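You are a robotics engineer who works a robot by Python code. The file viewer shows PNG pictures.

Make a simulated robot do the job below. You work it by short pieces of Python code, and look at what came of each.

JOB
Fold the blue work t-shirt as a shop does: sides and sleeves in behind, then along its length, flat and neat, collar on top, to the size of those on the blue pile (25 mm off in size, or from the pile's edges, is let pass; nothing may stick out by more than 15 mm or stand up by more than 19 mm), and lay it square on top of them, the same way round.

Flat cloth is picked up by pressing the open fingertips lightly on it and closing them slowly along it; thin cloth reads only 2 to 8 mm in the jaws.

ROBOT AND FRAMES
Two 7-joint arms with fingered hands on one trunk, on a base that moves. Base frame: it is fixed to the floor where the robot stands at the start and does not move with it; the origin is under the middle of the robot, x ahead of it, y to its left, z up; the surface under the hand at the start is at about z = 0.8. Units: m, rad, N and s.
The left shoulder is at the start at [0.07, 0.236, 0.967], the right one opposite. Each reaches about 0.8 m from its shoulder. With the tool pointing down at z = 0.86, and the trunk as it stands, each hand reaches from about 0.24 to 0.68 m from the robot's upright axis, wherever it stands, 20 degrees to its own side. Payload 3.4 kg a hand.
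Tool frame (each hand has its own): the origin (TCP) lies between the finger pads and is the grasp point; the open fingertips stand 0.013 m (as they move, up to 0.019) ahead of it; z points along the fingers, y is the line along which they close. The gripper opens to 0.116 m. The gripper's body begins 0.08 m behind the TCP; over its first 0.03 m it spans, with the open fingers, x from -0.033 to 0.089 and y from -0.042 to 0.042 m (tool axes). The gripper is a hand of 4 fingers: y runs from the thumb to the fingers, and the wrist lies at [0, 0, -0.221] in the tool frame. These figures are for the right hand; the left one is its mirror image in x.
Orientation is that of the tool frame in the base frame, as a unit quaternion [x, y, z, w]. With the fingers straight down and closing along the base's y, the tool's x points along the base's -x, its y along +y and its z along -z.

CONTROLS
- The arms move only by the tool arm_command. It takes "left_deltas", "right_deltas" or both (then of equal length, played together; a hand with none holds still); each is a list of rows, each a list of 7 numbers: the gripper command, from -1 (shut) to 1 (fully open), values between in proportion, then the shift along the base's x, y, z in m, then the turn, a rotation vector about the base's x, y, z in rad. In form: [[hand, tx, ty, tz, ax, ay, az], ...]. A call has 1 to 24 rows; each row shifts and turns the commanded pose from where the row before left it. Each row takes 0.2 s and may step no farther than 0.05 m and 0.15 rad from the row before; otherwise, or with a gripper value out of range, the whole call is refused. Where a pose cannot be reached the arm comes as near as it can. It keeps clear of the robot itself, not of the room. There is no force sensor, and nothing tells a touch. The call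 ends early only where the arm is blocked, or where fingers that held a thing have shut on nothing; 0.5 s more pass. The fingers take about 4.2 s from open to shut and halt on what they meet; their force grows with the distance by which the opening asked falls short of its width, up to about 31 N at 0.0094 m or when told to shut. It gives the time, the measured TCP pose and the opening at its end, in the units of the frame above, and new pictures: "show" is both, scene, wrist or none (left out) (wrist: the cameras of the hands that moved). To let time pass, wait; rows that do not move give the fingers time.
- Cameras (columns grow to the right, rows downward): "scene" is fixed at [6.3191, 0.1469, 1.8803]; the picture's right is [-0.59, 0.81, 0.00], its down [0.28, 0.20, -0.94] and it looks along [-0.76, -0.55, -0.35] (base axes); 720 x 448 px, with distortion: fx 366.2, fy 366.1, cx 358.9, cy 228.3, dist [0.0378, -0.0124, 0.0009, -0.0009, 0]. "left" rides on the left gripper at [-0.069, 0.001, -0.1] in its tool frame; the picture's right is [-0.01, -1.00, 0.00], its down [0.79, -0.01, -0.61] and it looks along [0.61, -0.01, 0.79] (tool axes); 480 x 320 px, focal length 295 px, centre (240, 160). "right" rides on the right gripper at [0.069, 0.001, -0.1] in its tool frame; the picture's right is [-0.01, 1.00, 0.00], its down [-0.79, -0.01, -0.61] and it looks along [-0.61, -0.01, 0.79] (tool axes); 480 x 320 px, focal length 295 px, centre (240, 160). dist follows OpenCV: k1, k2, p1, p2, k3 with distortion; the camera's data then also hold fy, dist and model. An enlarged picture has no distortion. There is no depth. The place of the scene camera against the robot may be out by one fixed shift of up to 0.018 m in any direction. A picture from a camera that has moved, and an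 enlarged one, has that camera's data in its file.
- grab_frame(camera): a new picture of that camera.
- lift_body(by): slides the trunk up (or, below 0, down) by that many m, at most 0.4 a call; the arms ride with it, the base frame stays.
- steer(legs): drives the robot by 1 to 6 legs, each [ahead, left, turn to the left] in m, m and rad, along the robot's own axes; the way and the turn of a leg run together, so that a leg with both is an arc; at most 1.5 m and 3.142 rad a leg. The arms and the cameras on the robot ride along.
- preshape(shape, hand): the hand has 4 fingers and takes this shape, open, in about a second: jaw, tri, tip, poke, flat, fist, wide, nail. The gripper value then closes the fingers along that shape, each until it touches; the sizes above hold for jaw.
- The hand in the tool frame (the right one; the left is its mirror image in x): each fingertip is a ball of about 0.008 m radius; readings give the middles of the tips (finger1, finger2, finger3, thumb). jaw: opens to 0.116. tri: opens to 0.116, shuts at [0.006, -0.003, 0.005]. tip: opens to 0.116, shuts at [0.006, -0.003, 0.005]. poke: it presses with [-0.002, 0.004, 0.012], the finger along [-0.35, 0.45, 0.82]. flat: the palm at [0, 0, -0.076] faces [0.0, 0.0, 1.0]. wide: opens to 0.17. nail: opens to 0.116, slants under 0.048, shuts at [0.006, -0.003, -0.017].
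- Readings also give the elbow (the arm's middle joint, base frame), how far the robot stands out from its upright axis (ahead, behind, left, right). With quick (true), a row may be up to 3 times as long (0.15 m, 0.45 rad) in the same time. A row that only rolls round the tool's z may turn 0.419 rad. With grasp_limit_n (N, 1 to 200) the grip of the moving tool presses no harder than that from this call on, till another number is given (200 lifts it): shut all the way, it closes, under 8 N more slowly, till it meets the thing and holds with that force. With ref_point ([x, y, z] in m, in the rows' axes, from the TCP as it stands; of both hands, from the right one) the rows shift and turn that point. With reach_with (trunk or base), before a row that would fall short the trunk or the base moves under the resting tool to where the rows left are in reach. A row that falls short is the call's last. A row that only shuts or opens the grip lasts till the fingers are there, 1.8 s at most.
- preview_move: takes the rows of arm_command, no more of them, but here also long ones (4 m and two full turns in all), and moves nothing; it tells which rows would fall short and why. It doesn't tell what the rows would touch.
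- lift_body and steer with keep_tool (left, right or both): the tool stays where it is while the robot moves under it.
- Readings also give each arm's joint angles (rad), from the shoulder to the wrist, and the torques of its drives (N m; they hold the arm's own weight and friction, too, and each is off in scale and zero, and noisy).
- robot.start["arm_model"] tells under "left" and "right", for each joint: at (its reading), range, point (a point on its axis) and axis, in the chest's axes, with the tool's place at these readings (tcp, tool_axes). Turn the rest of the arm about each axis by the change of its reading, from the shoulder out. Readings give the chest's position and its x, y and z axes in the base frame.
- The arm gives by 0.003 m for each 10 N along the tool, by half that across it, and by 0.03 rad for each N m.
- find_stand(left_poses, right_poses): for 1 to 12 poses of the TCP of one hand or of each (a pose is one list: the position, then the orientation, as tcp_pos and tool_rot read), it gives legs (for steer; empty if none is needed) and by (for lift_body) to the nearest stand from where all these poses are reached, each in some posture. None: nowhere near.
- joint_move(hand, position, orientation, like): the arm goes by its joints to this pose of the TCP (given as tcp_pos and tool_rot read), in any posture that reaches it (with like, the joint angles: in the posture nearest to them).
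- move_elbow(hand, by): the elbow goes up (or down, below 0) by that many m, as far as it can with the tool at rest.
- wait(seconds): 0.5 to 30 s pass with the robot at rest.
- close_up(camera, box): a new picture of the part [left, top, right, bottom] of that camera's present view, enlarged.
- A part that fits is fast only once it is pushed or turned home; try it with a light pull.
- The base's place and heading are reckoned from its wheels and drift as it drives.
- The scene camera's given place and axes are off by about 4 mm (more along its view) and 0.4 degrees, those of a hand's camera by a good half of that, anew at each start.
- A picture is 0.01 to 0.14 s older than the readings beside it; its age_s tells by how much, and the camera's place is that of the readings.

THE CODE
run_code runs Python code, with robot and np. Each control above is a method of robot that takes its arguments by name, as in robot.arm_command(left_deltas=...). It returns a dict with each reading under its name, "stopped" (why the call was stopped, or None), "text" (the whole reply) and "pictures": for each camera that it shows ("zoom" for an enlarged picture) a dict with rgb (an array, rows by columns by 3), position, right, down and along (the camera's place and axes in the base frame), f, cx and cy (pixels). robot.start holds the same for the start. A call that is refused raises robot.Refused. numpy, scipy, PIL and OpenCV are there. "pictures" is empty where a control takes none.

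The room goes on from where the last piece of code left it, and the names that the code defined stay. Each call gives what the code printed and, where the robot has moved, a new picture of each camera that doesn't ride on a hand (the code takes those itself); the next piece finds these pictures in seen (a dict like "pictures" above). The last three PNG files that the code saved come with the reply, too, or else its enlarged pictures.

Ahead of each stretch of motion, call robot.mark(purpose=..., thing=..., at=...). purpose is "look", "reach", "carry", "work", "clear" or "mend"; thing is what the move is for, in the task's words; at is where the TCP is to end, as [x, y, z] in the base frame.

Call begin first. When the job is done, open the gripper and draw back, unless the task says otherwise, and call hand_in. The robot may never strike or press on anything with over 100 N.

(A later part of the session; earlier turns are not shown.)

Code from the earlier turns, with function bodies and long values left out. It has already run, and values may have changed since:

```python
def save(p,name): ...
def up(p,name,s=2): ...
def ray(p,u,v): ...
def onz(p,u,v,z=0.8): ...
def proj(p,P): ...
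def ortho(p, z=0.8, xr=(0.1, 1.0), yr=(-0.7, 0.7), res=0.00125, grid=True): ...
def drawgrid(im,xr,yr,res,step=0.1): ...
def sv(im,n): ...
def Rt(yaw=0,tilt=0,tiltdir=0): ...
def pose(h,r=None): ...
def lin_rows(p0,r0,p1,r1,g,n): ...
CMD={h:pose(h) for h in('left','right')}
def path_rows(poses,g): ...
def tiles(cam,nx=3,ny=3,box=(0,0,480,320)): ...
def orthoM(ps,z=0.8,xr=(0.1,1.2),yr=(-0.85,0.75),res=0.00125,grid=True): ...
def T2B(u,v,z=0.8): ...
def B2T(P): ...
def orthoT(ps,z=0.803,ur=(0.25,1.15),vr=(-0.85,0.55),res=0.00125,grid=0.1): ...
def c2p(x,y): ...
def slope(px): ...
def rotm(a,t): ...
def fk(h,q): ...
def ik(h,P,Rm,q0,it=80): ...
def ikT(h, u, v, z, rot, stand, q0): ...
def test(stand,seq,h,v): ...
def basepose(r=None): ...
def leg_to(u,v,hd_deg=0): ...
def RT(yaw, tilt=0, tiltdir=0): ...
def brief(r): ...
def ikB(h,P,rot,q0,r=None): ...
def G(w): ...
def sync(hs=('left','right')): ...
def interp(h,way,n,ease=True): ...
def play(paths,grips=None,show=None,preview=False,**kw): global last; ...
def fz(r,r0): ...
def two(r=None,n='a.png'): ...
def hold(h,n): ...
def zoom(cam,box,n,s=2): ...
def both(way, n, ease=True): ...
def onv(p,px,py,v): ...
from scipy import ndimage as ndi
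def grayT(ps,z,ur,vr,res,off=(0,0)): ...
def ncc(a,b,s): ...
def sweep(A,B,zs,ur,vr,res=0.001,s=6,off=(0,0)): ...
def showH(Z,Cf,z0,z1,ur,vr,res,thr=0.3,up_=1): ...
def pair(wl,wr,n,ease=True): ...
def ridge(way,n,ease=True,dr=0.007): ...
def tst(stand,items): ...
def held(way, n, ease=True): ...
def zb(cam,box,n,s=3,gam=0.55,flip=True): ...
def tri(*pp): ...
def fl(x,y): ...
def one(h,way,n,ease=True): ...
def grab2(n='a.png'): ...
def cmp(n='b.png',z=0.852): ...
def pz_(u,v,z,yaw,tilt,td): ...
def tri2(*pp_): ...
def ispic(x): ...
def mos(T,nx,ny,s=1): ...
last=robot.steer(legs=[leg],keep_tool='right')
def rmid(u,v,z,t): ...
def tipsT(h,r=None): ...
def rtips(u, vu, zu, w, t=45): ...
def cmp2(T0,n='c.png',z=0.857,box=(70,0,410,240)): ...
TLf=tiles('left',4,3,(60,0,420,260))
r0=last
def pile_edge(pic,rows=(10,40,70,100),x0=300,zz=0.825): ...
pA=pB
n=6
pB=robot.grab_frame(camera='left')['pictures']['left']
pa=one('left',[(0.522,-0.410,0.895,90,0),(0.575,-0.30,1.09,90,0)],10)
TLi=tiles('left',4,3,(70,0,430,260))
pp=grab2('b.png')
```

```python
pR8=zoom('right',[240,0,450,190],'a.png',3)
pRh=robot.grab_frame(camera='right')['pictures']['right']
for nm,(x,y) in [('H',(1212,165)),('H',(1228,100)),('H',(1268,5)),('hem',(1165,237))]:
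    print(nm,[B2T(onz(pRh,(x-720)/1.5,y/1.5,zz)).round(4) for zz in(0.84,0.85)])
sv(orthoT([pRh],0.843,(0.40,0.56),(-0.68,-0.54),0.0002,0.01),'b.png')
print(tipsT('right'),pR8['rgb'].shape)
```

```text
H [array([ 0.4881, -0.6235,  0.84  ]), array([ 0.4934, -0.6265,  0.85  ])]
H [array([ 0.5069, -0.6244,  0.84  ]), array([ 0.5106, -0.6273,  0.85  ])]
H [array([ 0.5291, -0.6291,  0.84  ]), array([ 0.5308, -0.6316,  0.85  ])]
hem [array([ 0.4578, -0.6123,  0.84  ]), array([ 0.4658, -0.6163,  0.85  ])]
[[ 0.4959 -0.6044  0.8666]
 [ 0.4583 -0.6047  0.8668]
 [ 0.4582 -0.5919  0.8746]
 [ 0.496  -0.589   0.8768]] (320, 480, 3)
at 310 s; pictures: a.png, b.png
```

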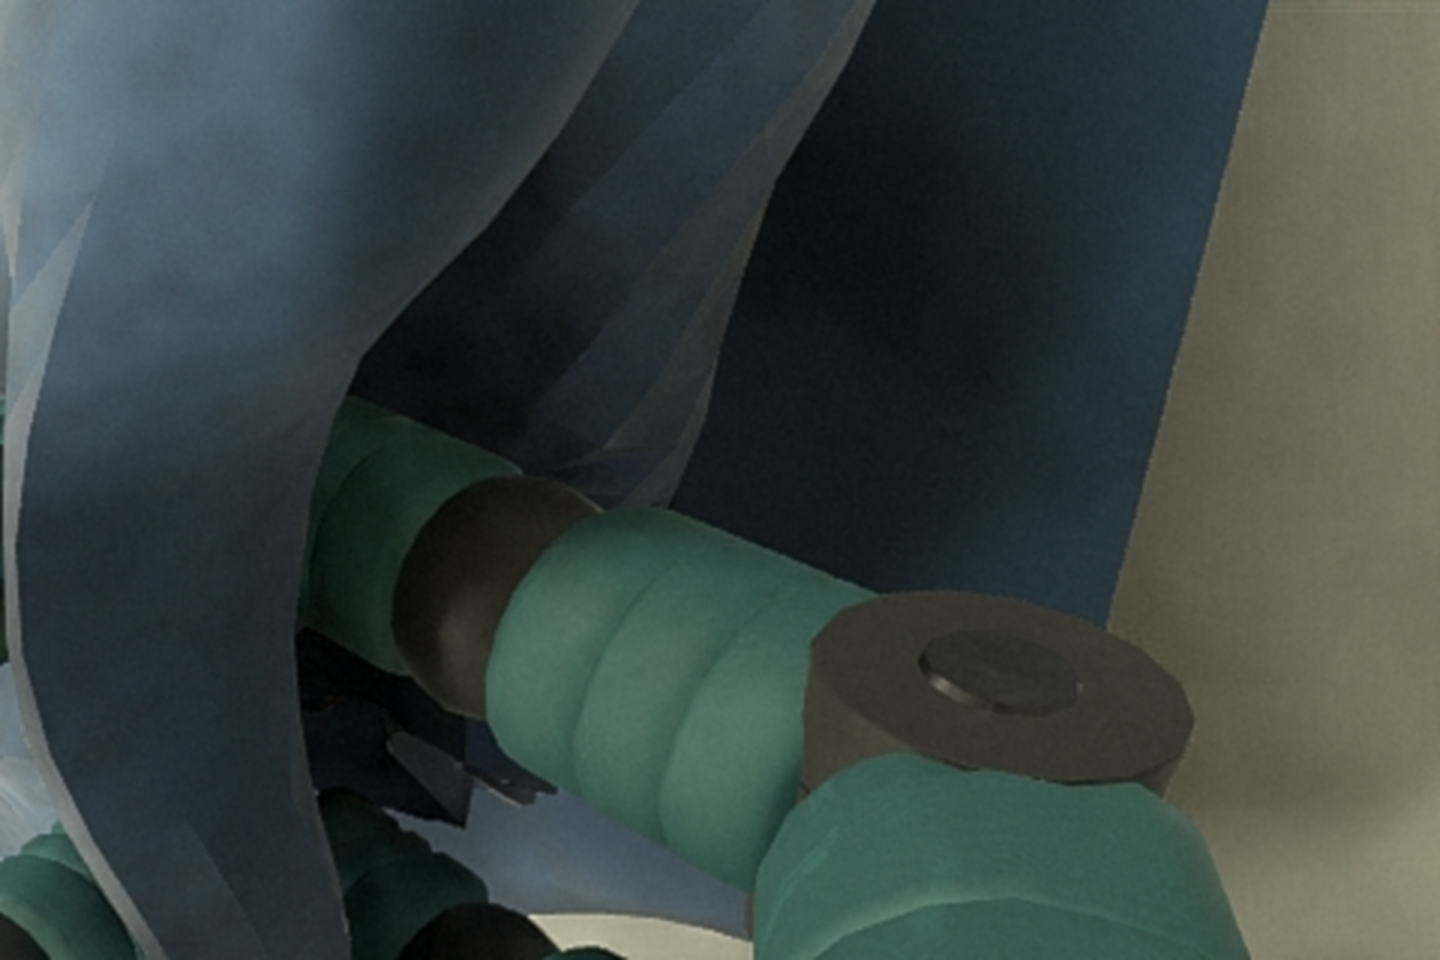

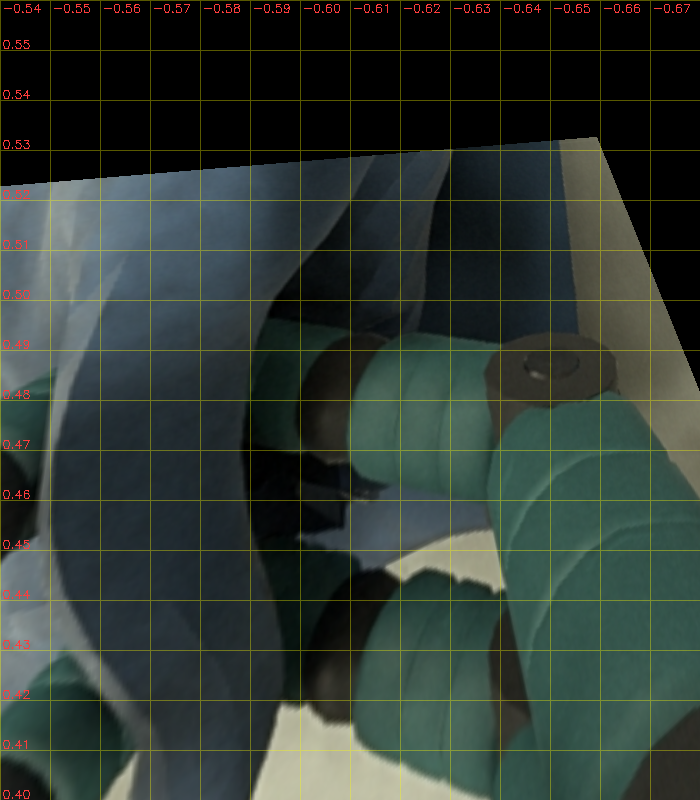

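```python
U=0.479
w1=[rtips(U,-0.585,0.8595,0.002,-5)]
p1=interp('right',w1,8)
seq=[(0.010,-6,0.8605),(0.016,-7,0.861),(0.022,-8,0.861),(0.028,-8,0.861),(0.034,-7,0.861),(0.040,-5,0.861),(0.046,-2,0.861),(0.046,3,0.861),(0.046,8,0.861),(0.046,12.5,0.861)]
p2=[rtips(U,-0.5845,z,w,t) for w,t,z in seq]
pa={'right':p1+p2}; gr={'right':[-1]*8+[G(s[0]) for s in seq]}
if play(pa,gr,preview=True):
    play({'right':p1}); r0=last; print(tipsT('right'))
    play({'right':[CMD['right']]+p2},{'right':[G(s[0]) for s in seq]})
    print(tipsT('right'),fz(last,r0))
    pp=grab2('a.png'); pR9=zoom('right',[90,0,390,200],'b.png',2)
```

```text
every row is in reach
t 312.6 stopped None base [0.2348, -0.4001, 0.138] chest [0.238, -0.4036, 1.2467]
left T [ 0.5759 -0.2983  1.0903] w 0.1156 zaxis [ 0.003 -0.003 -1.   ] xaxis [ 0.    -1.     0.003] q [2.128, 0.761, -1.955, 2.061, -1.213, 1.403, 1.194] tq [9.33, -1.2, 6.05, -2.42, 0.04, 0.02, -0.04]
right T [ 0.4791 -0.5942  0.8652] w 0.0137 zaxis [-0.002 -0.084 -0.996] xaxis [ 1.    -0.002 -0.002] q [1.48, 0.815, -2.091, 2.272, -2.023, 1.264, -0.003] tq [9.77, 0.09, 4.76, 3.89, 0.01, 0.25, -0.14]
[[ 0.4986 -0.6022  0.8639]
 [ 0.4599 -0.6033  0.8646]
 [ 0.4601 -0.5869  0.8625]
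 [ 0.4987 -0.5842  0.8629]]
t 315.1 stopped None base [0.2348, -0.4001, 0.138] chest [0.2379, -0.4042, 1.2467]
left T [ 0.5759 -0.2988  1.0903] w 0.1156 zaxis [ 0.001 -0.002 -1.   ] xaxis [ 0.    -1.     0.002] q [2.128, 0.761, -1.955, 2.059, -1.213, 1.403, 1.192] tq [9.51, -1.7, 6.04, -2.95, 0.04, -0.05, -0.03]
right T [ 0.479  -0.6168  0.859 ] w 0.0306 zaxis [-0.001  0.217 -0.976] xaxis [ 1.    -0.001 -0.001] q [1.459, 1.178, -2.128, 2.309, -2.002, 0.925, -0.354] tq [6.93, 0.41, 4.89, 4.46, 0.16, -0.29, -0.14]
[[ 0.498  -0.6334  0.8506]
 [ 0.4601 -0.6336  0.8512]
 [ 0.4587 -0.5983  0.8588]
 [ 0.4973 -0.591   0.8606]] {'left': -0.4, 'right': 4.2}
at 315 s; pictures: scene, a.png, b.png
```

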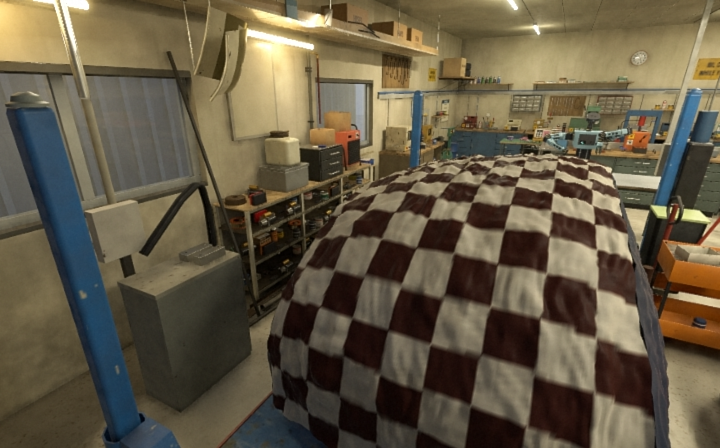

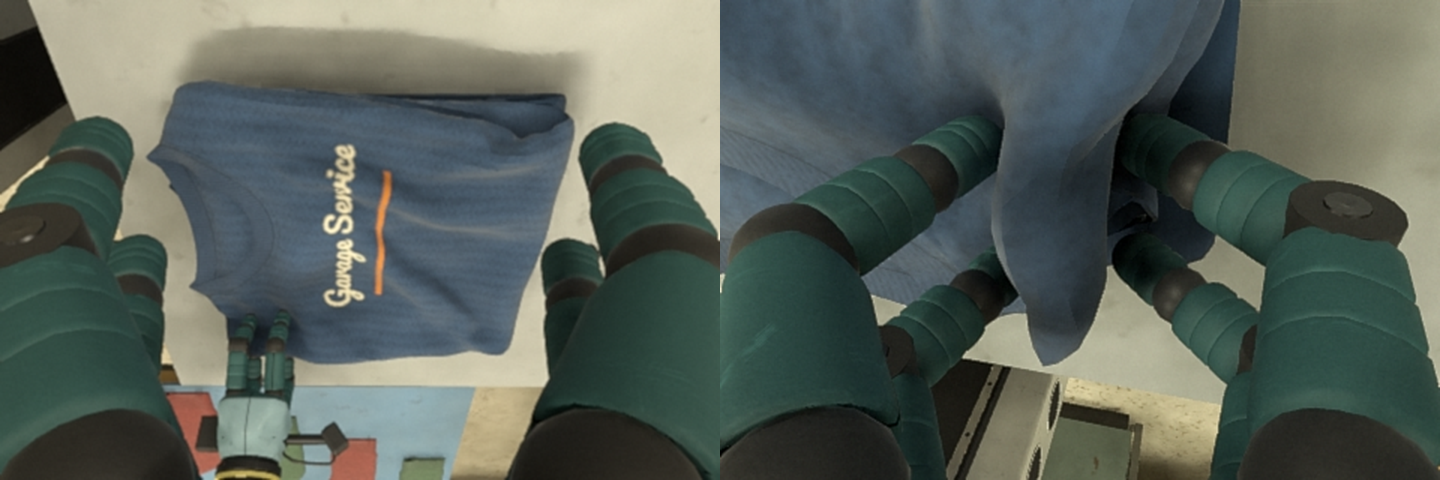

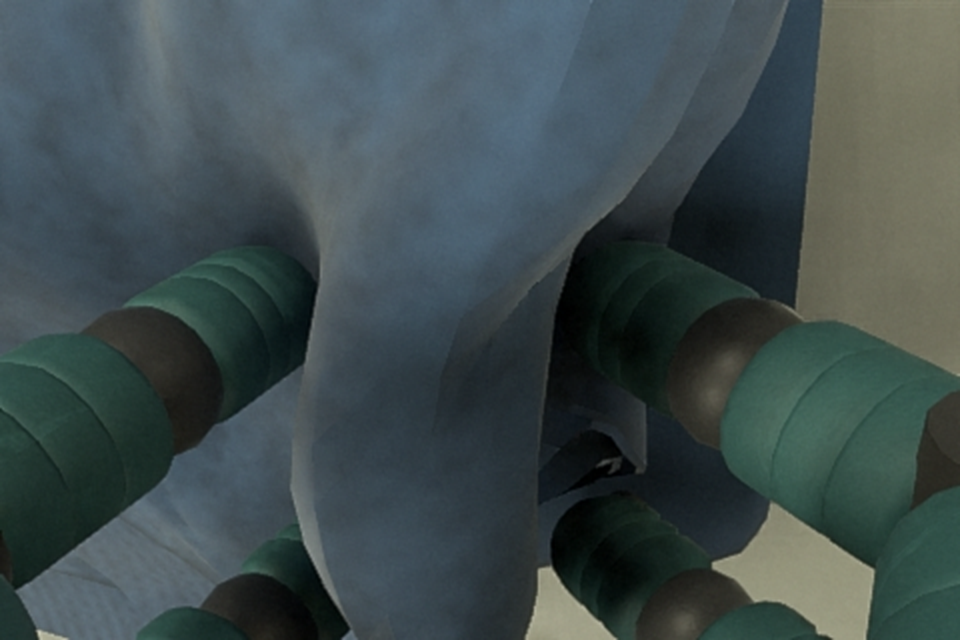

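```python
g=robot.grab_frame(camera='right'); print([k for k in g.keys()]); print(g['text'][:600])
pR9=zoom('right',[90,0,390,200],'b.png',2)
sv(orthoT([g['pictures']['right']],0.846,(0.40,0.56),(-0.68,-0.54),0.0002,0.01),'a.png')
```

```text
['stopped', 'text', 'taken', 'pictures']
taken
at 315 s; pictures: b.png, a.png
```

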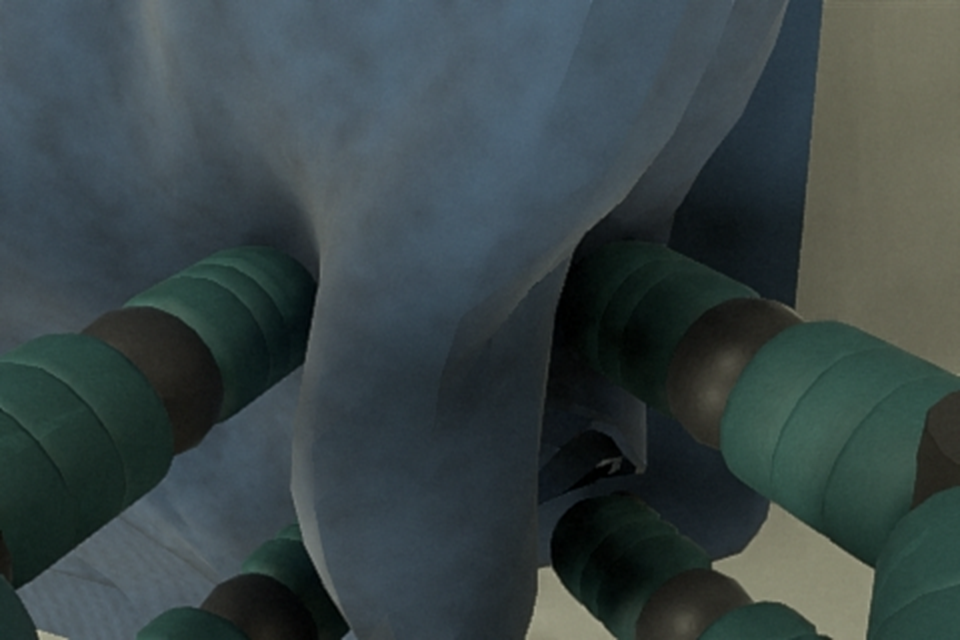

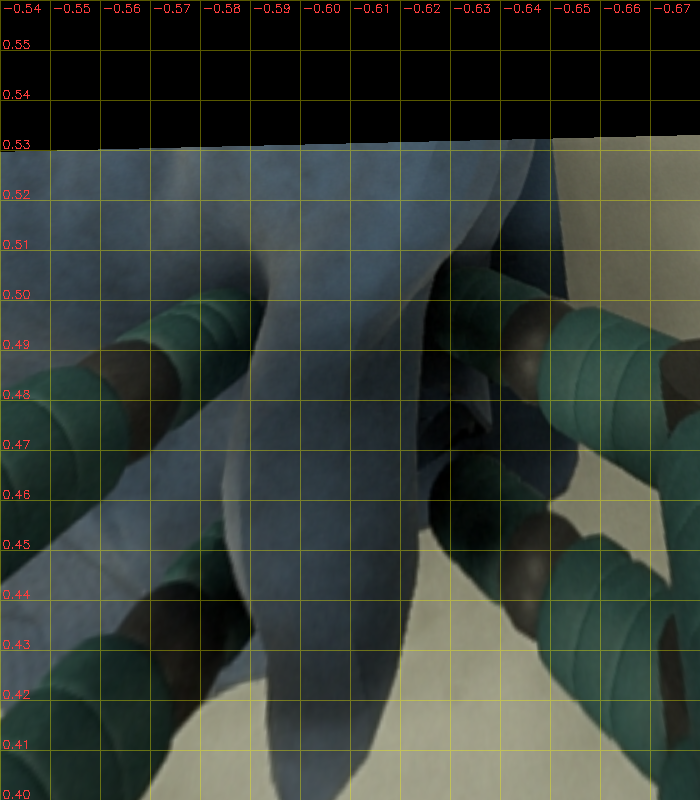

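```python
p2=[rtips(U,-0.585,0.864,0.050,3),rtips(U,-0.585,0.8645,0.050,-2)]
p2+=[p2[-1]]*3
play({'right':[CMD['right']]+p2},{'right':G(0.052)})
print(tipsT('right'),fz(last,r0))
pp=grab2('a.png')
if last['right_width']>0.048:
    p3=[rtips(U,-0.585,z,0.052,t) for z,t in((0.8635,3),(0.862,7),(0.861,11))]
    play({'right':[CMD['right']]+p3},{'right':G(0.052)})
    print(tipsT('right'),fz(last,r0))
pR9=zoom('right',[90,0,390,200],'b.png',2)
```

```text
Traceback (most recent call last):
  File "code122", line 4, in <module>
    play({'right':[CMD['right']]+p2},{'right':G(0.052)})
    ~~~~^^^^^^^^^^^^^^^^^^^^^^^^^^^^^^^^^^^^^^^^^^^^^^^^
  File "code17", line 21, in play
    last=robot.arm_command(**rows,**kw)
Refused: row 1 steps farther than a row can; nothing moved
at 315 s; pictures: scene
```

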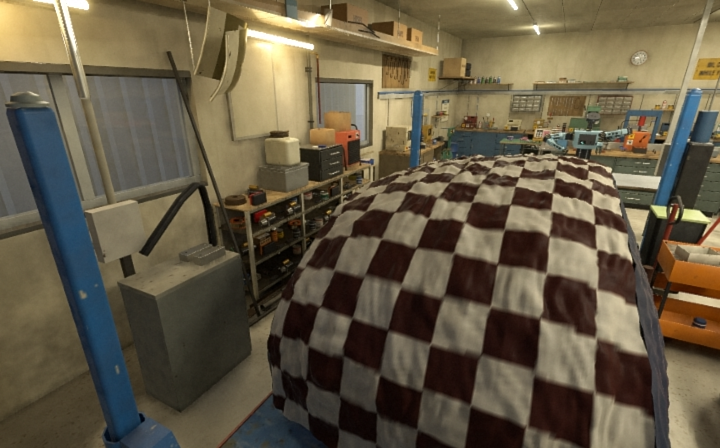

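```python
p2=[rtips(U,-0.585,0.864,0.050,6),rtips(U,-0.585,0.8645,0.050,0)]
p2+=[p2[-1]]*3
play({'right':[CMD['right']]+p2},{'right':G(0.052)})
print(tipsT('right'),fz(last,r0))
pp=grab2('a.png')
if last['right_width']>0.048:
    p3=[rtips(U,-0.585,z,0.052,t) for z,t in((0.8635,4),(0.862,8),(0.861,11))]
    play({'right':[CMD['right']]+p3},{'right':G(0.052)})
    print(tipsT('right'),fz(last,r0))
pR9=zoom('right',[90,0,390,200],'b.png',2)
```

```text
t 316.8 stopped None base [0.2348, -0.4001, 0.138] chest [0.2382, -0.4039, 1.2467]
left T [ 0.5761 -0.2985  1.0903] w 0.1156 zaxis [ 0.003 -0.003 -1.   ] xaxis [ 0.    -1.     0.003] q [2.128, 0.761, -1.955, 2.059, -1.213, 1.403, 1.194] tq [9.06, -1.21, 5.75, -2.35, 0.06, 0.06, -0.03]
right T [ 0.4797 -0.6191  0.8692] w 0.0508 zaxis [-0.002  0.002 -1.   ] xaxis [ 1.    -0.002 -0.002] q [1.487, 1.012, -2.098, 2.327, -2.04, 1.18, -0.15] tq [8.02, -0.76, 5.46, 4.23, 0.06, -0.05, -0.06]
[[ 0.4985 -0.653   0.8643]
 [ 0.4606 -0.6533  0.8643]
 [ 0.4611 -0.5854  0.8644]
 [ 0.4975 -0.5856  0.8646]] {'left': 0.9, 'right': 1.8}
t 318.4 stopped None base [0.2348, -0.4001, 0.138] chest [0.2379, -0.4041, 1.2468]
left T [ 0.5759 -0.2988  1.0903] w 0.1156 zaxis [ 0.003 -0.003 -1.   ] xaxis [ 0.    -1.     0.003] q [2.128, 0.761, -1.955, 2.059, -1.215, 1.403, 1.192] tq [9.06, -1.32, 5.79, -2.55, 0.02, 0.0, -0.05]
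right T [ 0.4792 -0.6207  0.8589] w 0.0508 zaxis [-0.002  0.192 -0.981] xaxis [ 1.    -0.001 -0.003] q [1.445, 1.176, -2.11, 2.311, -2.012, 0.96, -0.346] tq [6.81, 0.3, 4.65, 4.89, -0.01, -0.23, -0.15]
[[ 0.498  -0.6531  0.8476]
 [ 0.4602 -0.6517  0.8479]
 [ 0.4605 -0.5868  0.8606]
 [ 0.4969 -0.587   0.8608]] {'left': 0.8, 'right': 4.4}
at 318 s; pictures: scene, a.png, b.png
```

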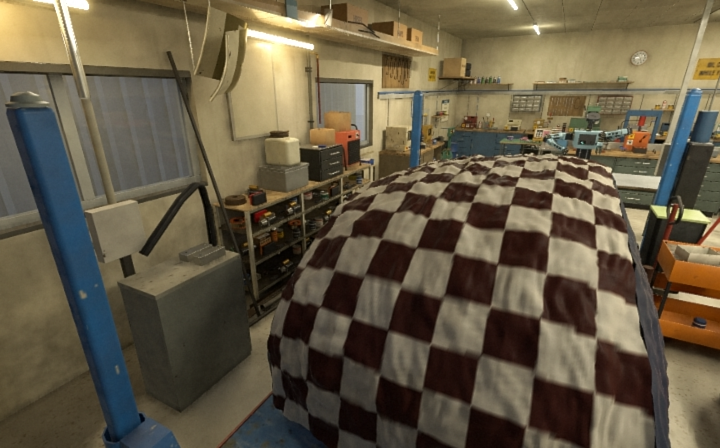

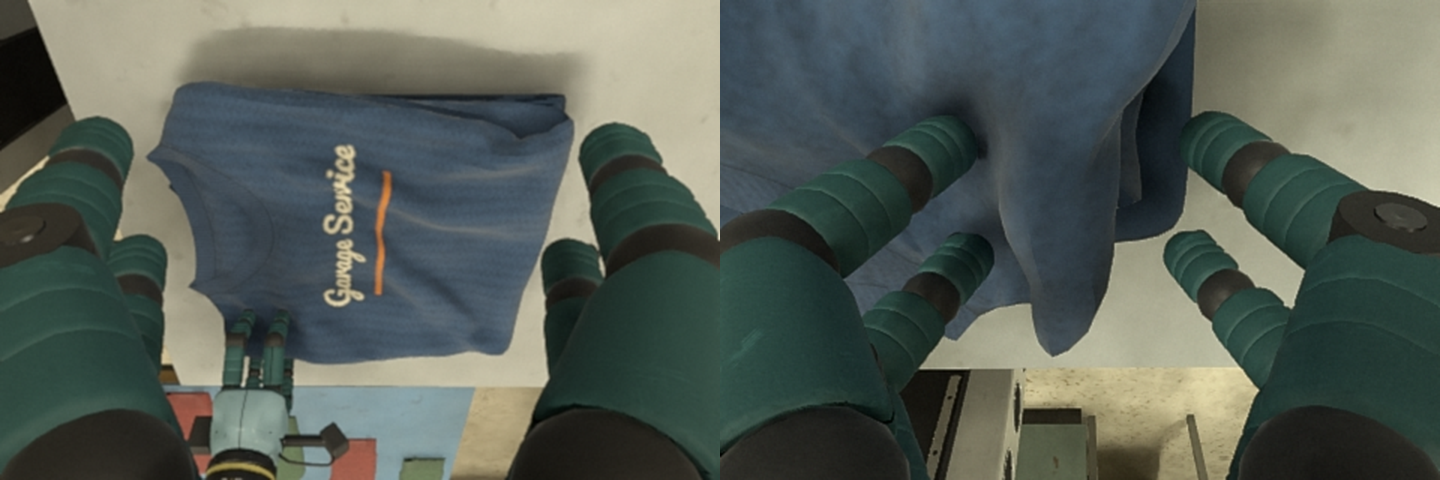

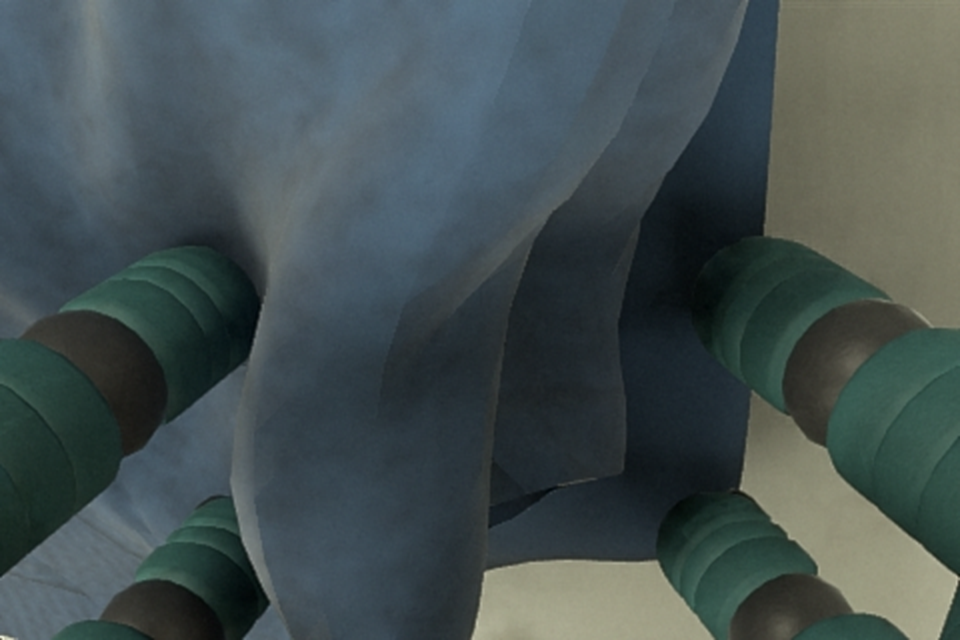

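```python
seq=[(0.047,12),(0.042,13.2),(0.037,14.5),(0.032,16),(0.027,18),(0.022,20),(0.017,22),(0.012,23),(0.008,23)]
p=[rtips(U,-0.586,0.8615,w,t) for w,t in seq]; p+=[p[-1]]*2
play({'right':[CMD['right']]+p},{'right':[G(s[0]) for s in seq]+[-1,-1]})
print(tipsT('right'),fz(last,r0))
pp=grab2('a.png'); pR9=zoom('right',[90,0,390,200],'b.png',2)
```

```text
t 322.2 stopped None base [0.2348, -0.4001, 0.138] chest [0.2379, -0.4044, 1.2481]
left T [ 0.5759 -0.299   1.0904] w 0.1156 zaxis [ 0.001 -0.002 -1.   ] xaxis [ 0.    -1.     0.002] q [2.126, 0.761, -1.957, 2.061, -1.216, 1.401, 1.194] tq [9.37, -1.1, 6.04, -2.49, 0.06, -0.04, -0.04]
right T [ 0.4793 -0.5999  0.8615] w 0.0162 zaxis [-0.     0.389 -0.921] xaxis [ 1.    -0.001 -0.   ] q [1.424, 1.243, -2.126, 2.281, -1.881, 0.738, -0.527] tq [7.19, -0.56, 5.05, 5.41, 0.22, -0.31, -0.05]
[[ 0.4983 -0.6079  0.8573]
 [ 0.4601 -0.6072  0.8566]
 [ 0.4607 -0.5921  0.8637]
 [ 0.4986 -0.5892  0.8638]] {'left': -0.1, 'right': 1.8}
at 322 s; pictures: scene, a.png, b.png
```

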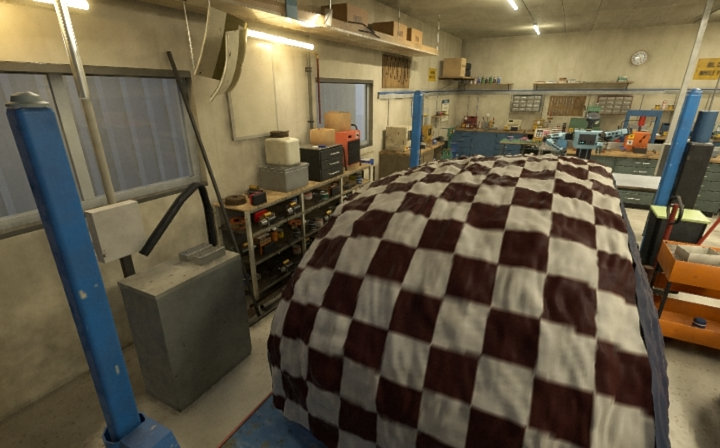

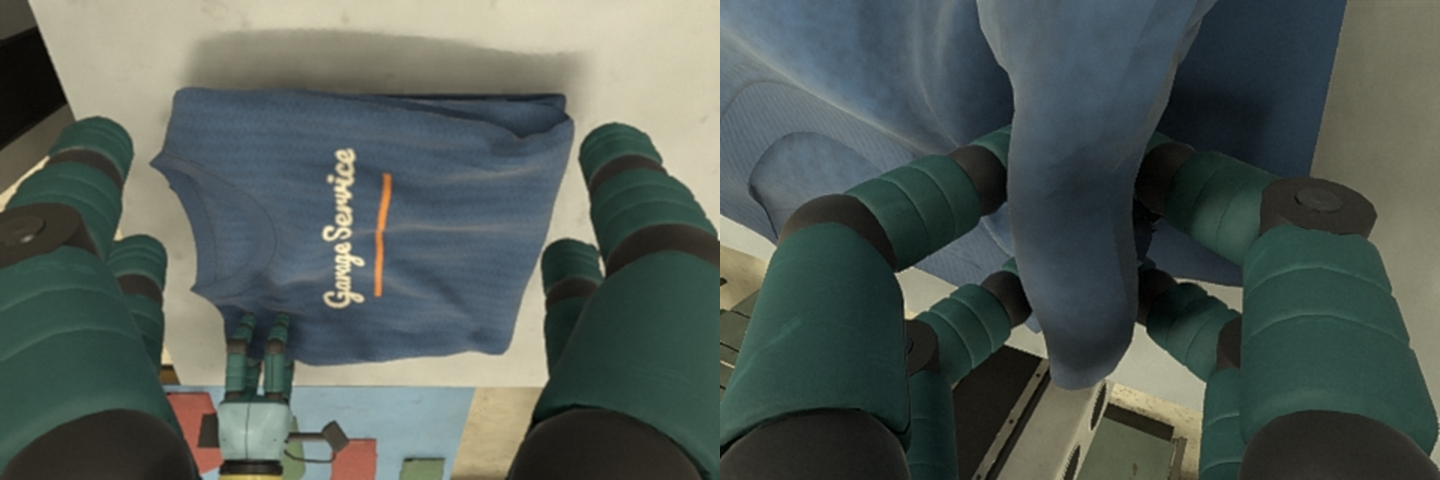

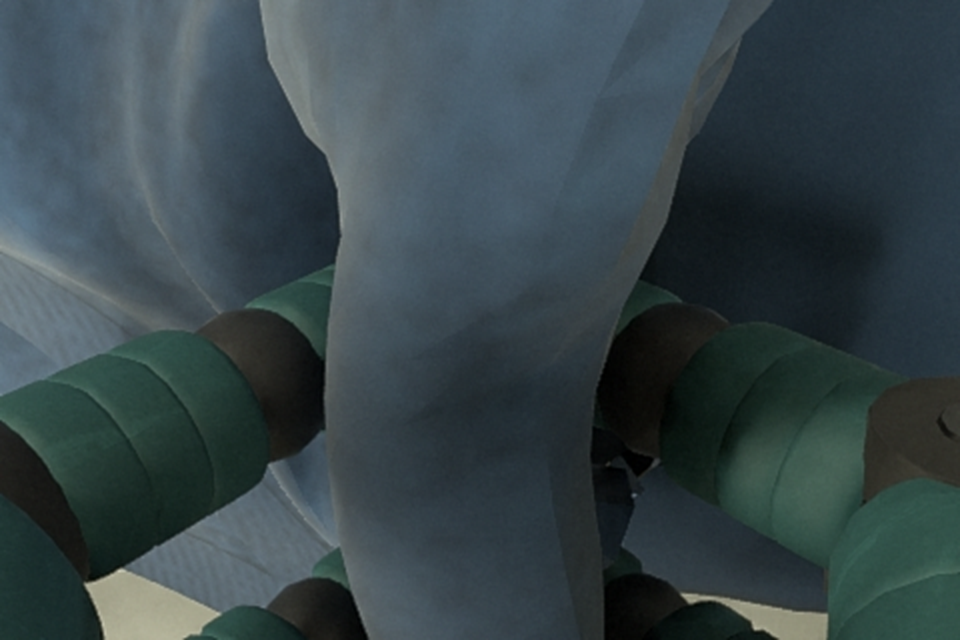

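```python
T7=tiles('left',2,2,(70,0,430,260))
p=interp('right',[rtips(U,-0.588,0.866,0.008,23),rtips(U+0.002,-0.606,0.866,0.008,23)],7,ease=False)
play({'right':p})
print(tipsT('right'),fz(last,r0))
T8=tiles('left',2,2,(70,0,430,260))
sv(np.hstack([orthoT(t,0.857,(0.36,0.80),(-0.69,-0.28),0.0006,0.05) for t in(T7,T8)]),'a.png')
pp=grab2('b.png'); print(pile_edge(pp['right'],x0=330)); zoom('left',[110,10,400,110],'c.png',3)
```

```text
t 324.0 stopped None base [0.2348, -0.4001, 0.138] chest [0.2378, -0.4043, 1.2481]
left T [ 0.5758 -0.2988  1.0904] w 0.1156 zaxis [ 0.001 -0.002 -1.   ] xaxis [ 0.    -1.     0.002] q [2.126, 0.761, -1.957, 2.059, -1.216, 1.401, 1.194] tq [9.31, -1.34, 6.13, -2.55, 0.07, -0.02, -0.03]
right T [ 0.4808 -0.6197  0.8659] w 0.0162 zaxis [-0.002  0.391 -0.92 ] xaxis [ 1.     0.002 -0.002] q [1.44, 1.319, -2.122, 2.278, -1.813, 0.756, -0.642] tq [6.11, 0.38, 5.11, 4.28, 0.28, -0.35, -0.11]
[[ 0.4991 -0.6273  0.8617]
 [ 0.4616 -0.6269  0.861 ]
 [ 0.4622 -0.6118  0.8682]
 [ 0.5001 -0.6089  0.8682]] {'left': -0.1, 'right': 5.0}
[(350, (0.5279, -0.6502)), (347, (0.5169, -0.6513)), (344, (0.5046, -0.6526)), (341, (0.4908, -0.654))]
at 325 s; pictures: scene, a.png, b.png, c.png
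```

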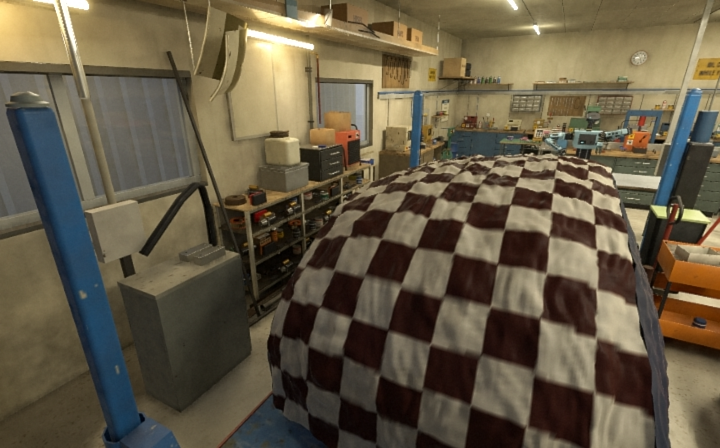

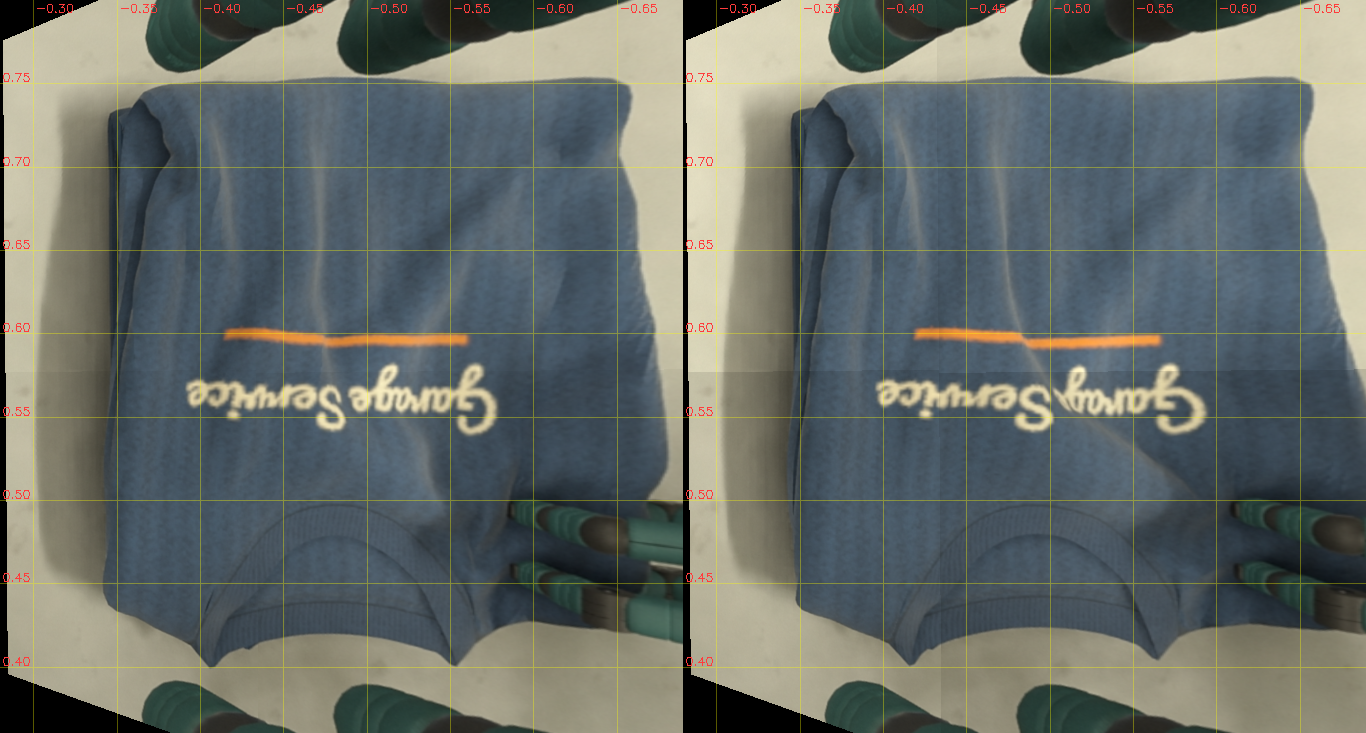

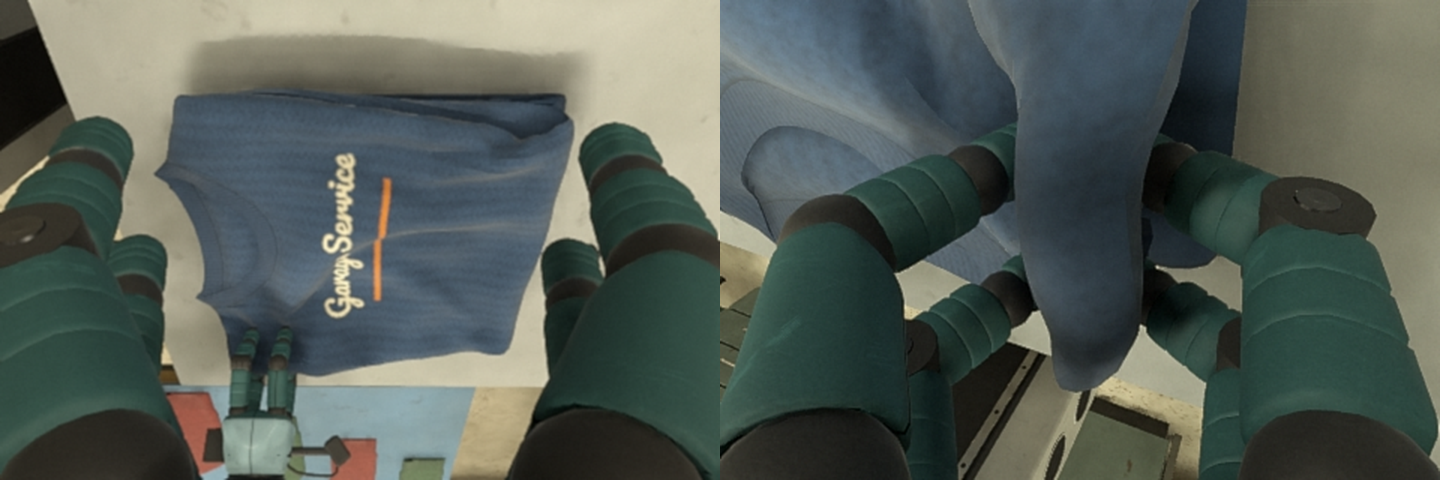

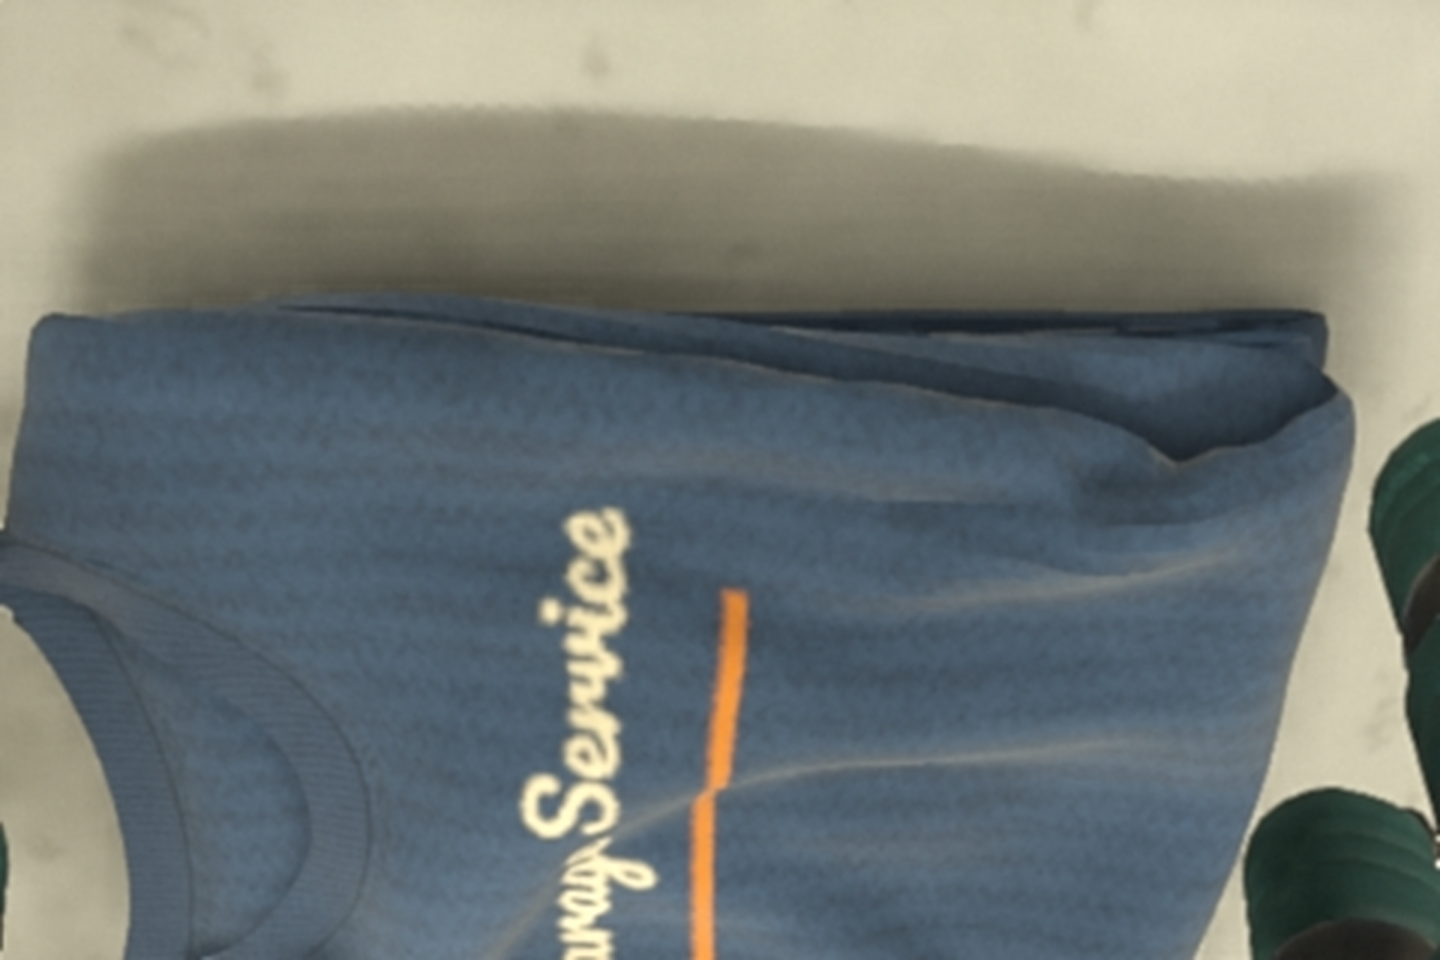

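```python
p=interp('right',[rtips(U+0.003,-0.615,0.896,0.008,35)],7,ease=False)
play({'right':p})
print(tipsT('right'),fz(last,r0))
T9=tiles('left',2,2,(70,0,430,260))
sv(np.hstack([orthoT(t,0.857,(0.36,0.80),(-0.69,-0.28),0.0006,0.05) for t in(T8,T9)]),'a.png')
pp=grab2('b.png'); print(pile_edge(pp['right'],x0=330)); zoom('right',[200,0,480,220],'c.png',2)
```

```text
t 330.8 stopped None base [0.2348, -0.4001, 0.138] chest [0.238, -0.4043, 1.2481]
left T [ 0.5761 -0.2989  1.0903] w 0.1156 zaxis [ 0.001 -0.002 -1.   ] xaxis [ 0.    -1.     0.002] q [2.126, 0.759, -1.957, 2.059, -1.216, 1.401, 1.194] tq [9.54, -1.54, 6.32, -2.1, 0.04, 0.0, -0.03]
right T [ 0.4825 -0.6284  0.8932] w 0.0158 zaxis [-0.003  0.575 -0.818] xaxis [ 1.     0.003 -0.001] q [1.431, 1.487, -2.08, 2.243, -1.403, 0.693, -1.108] tq [5.26, 0.4, 5.24, 4.18, 0.5, -0.28, -0.14]
[[ 0.5009 -0.635   0.8875]
 [ 0.4634 -0.6345  0.8869]
 [ 0.4639 -0.6212  0.8971]
 [ 0.5018 -0.6183  0.8977]] {'left': -0.5, 'right': 6.2}
[(366, (0.526, -0.6501)), (362, (0.5135, -0.6514)), (358, (0.4996, -0.6529)), (355, (0.4841, -0.655))]
at 332 s; pictures: scene, a.png, b.png, c.png
```

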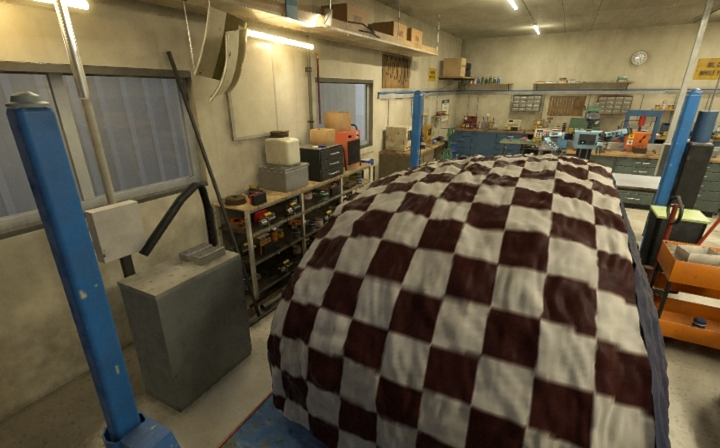

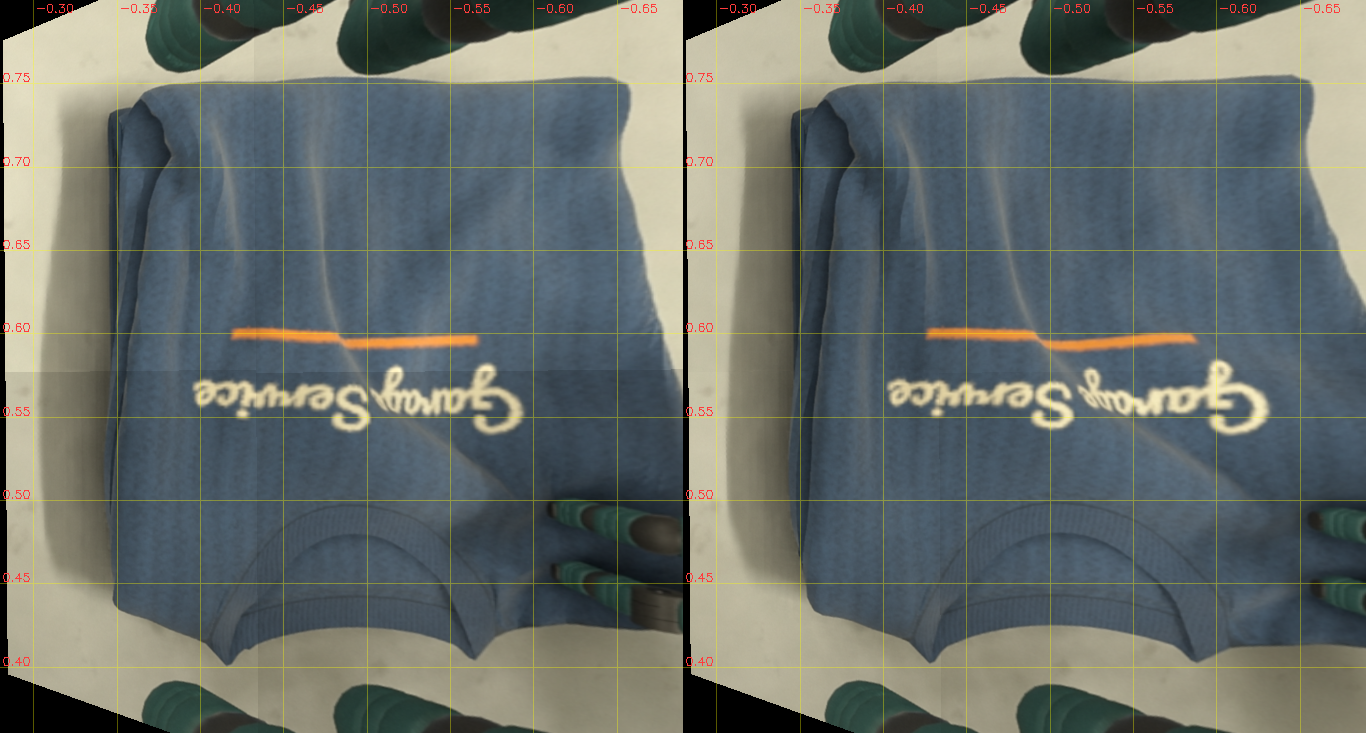

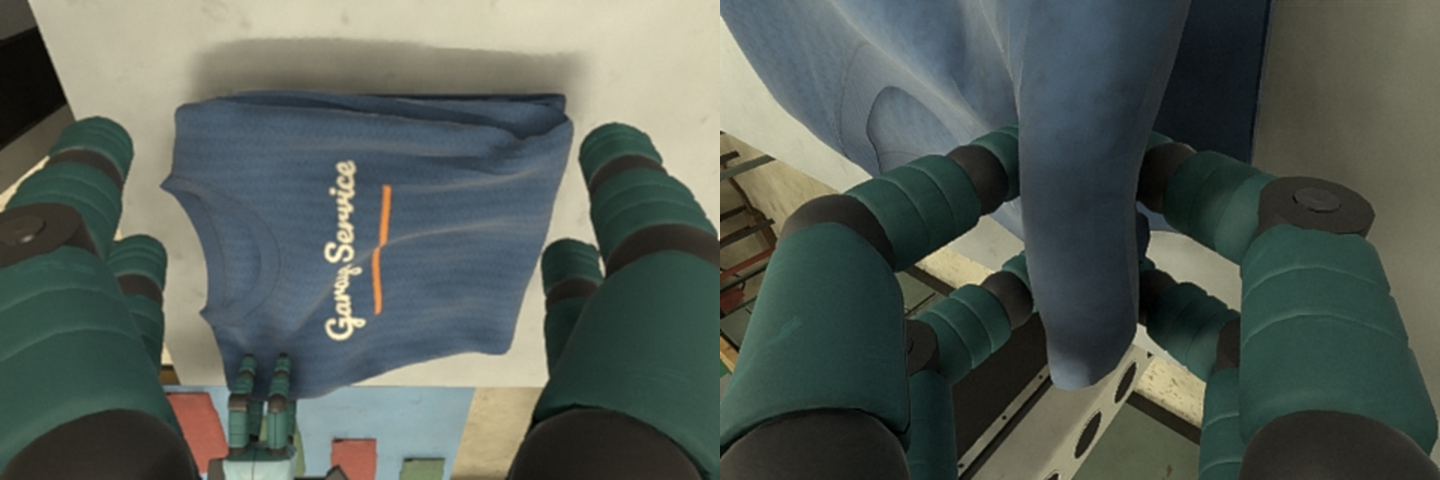

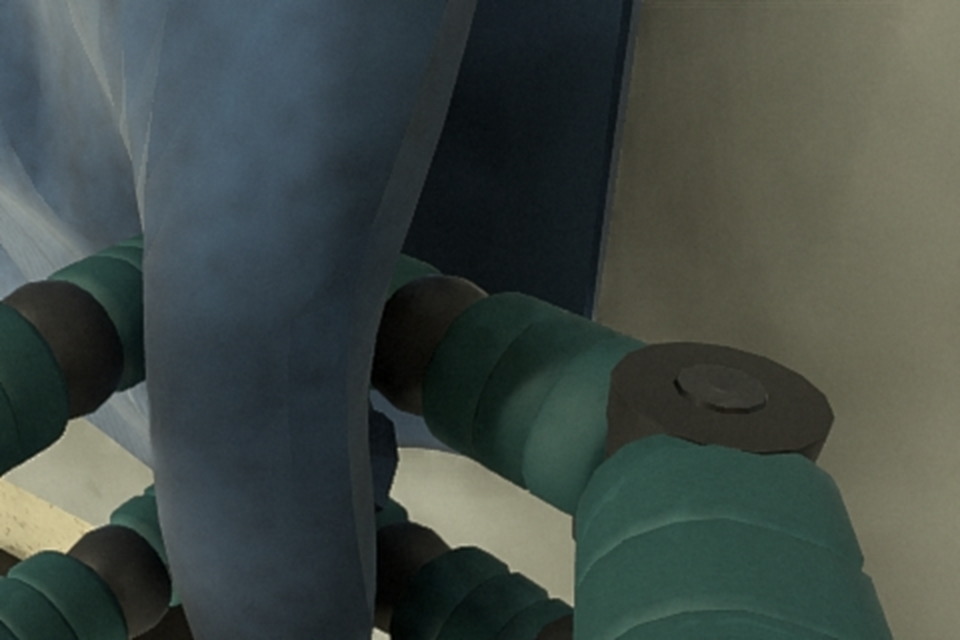

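```python
robot.mark(purpose='look',thing='blue work t-shirt',at=T2B(0.482,-0.625,0.905).tolist())
p=interp('right',[rtips(U+0.003,-0.615,0.915,0.008,80)],9)
if play({'right':p},preview=True):
    play({'right':p})
    print(tipsT('right'))
    pp=grab2('a.png'); pRa=zoom('right',[200,0,440,160],'b.png',3); pRb=zoom('right',[220,120,460,280],'c.png',2)
```

```text
every row is in reach
t 334.5 stopped None base [0.2348, -0.4001, 0.138] chest [0.2382, -0.4045, 1.2466]
left T [ 0.5762 -0.2992  1.0904] w 0.1156 zaxis [ 0.001 -0.002 -1.   ] xaxis [ 0.    -1.     0.002] q [2.128, 0.761, -1.955, 2.059, -1.213, 1.403, 1.192] tq [9.55, -0.96, 5.62, -2.42, 0.09, 0.06, -0.01]
right T [ 0.4821 -0.6232  0.9038] w 0.0155 zaxis [-0.004  0.984 -0.177] xaxis [1.    0.004 0.   ] q [1.105, 1.307, -2.089, 1.724, 0.028, 1.044, -2.548] tq [6.29, 2.57, 4.26, 3.73, 0.77, 1.26, -0.18]
[[ 0.5014 -0.624   0.8963]
 [ 0.4622 -0.6233  0.8968]
 [ 0.4635 -0.6208  0.9116]
 [ 0.5005 -0.6183  0.9157]]
at 335 s; pictures: scene, a.png, b.png, c.png
```

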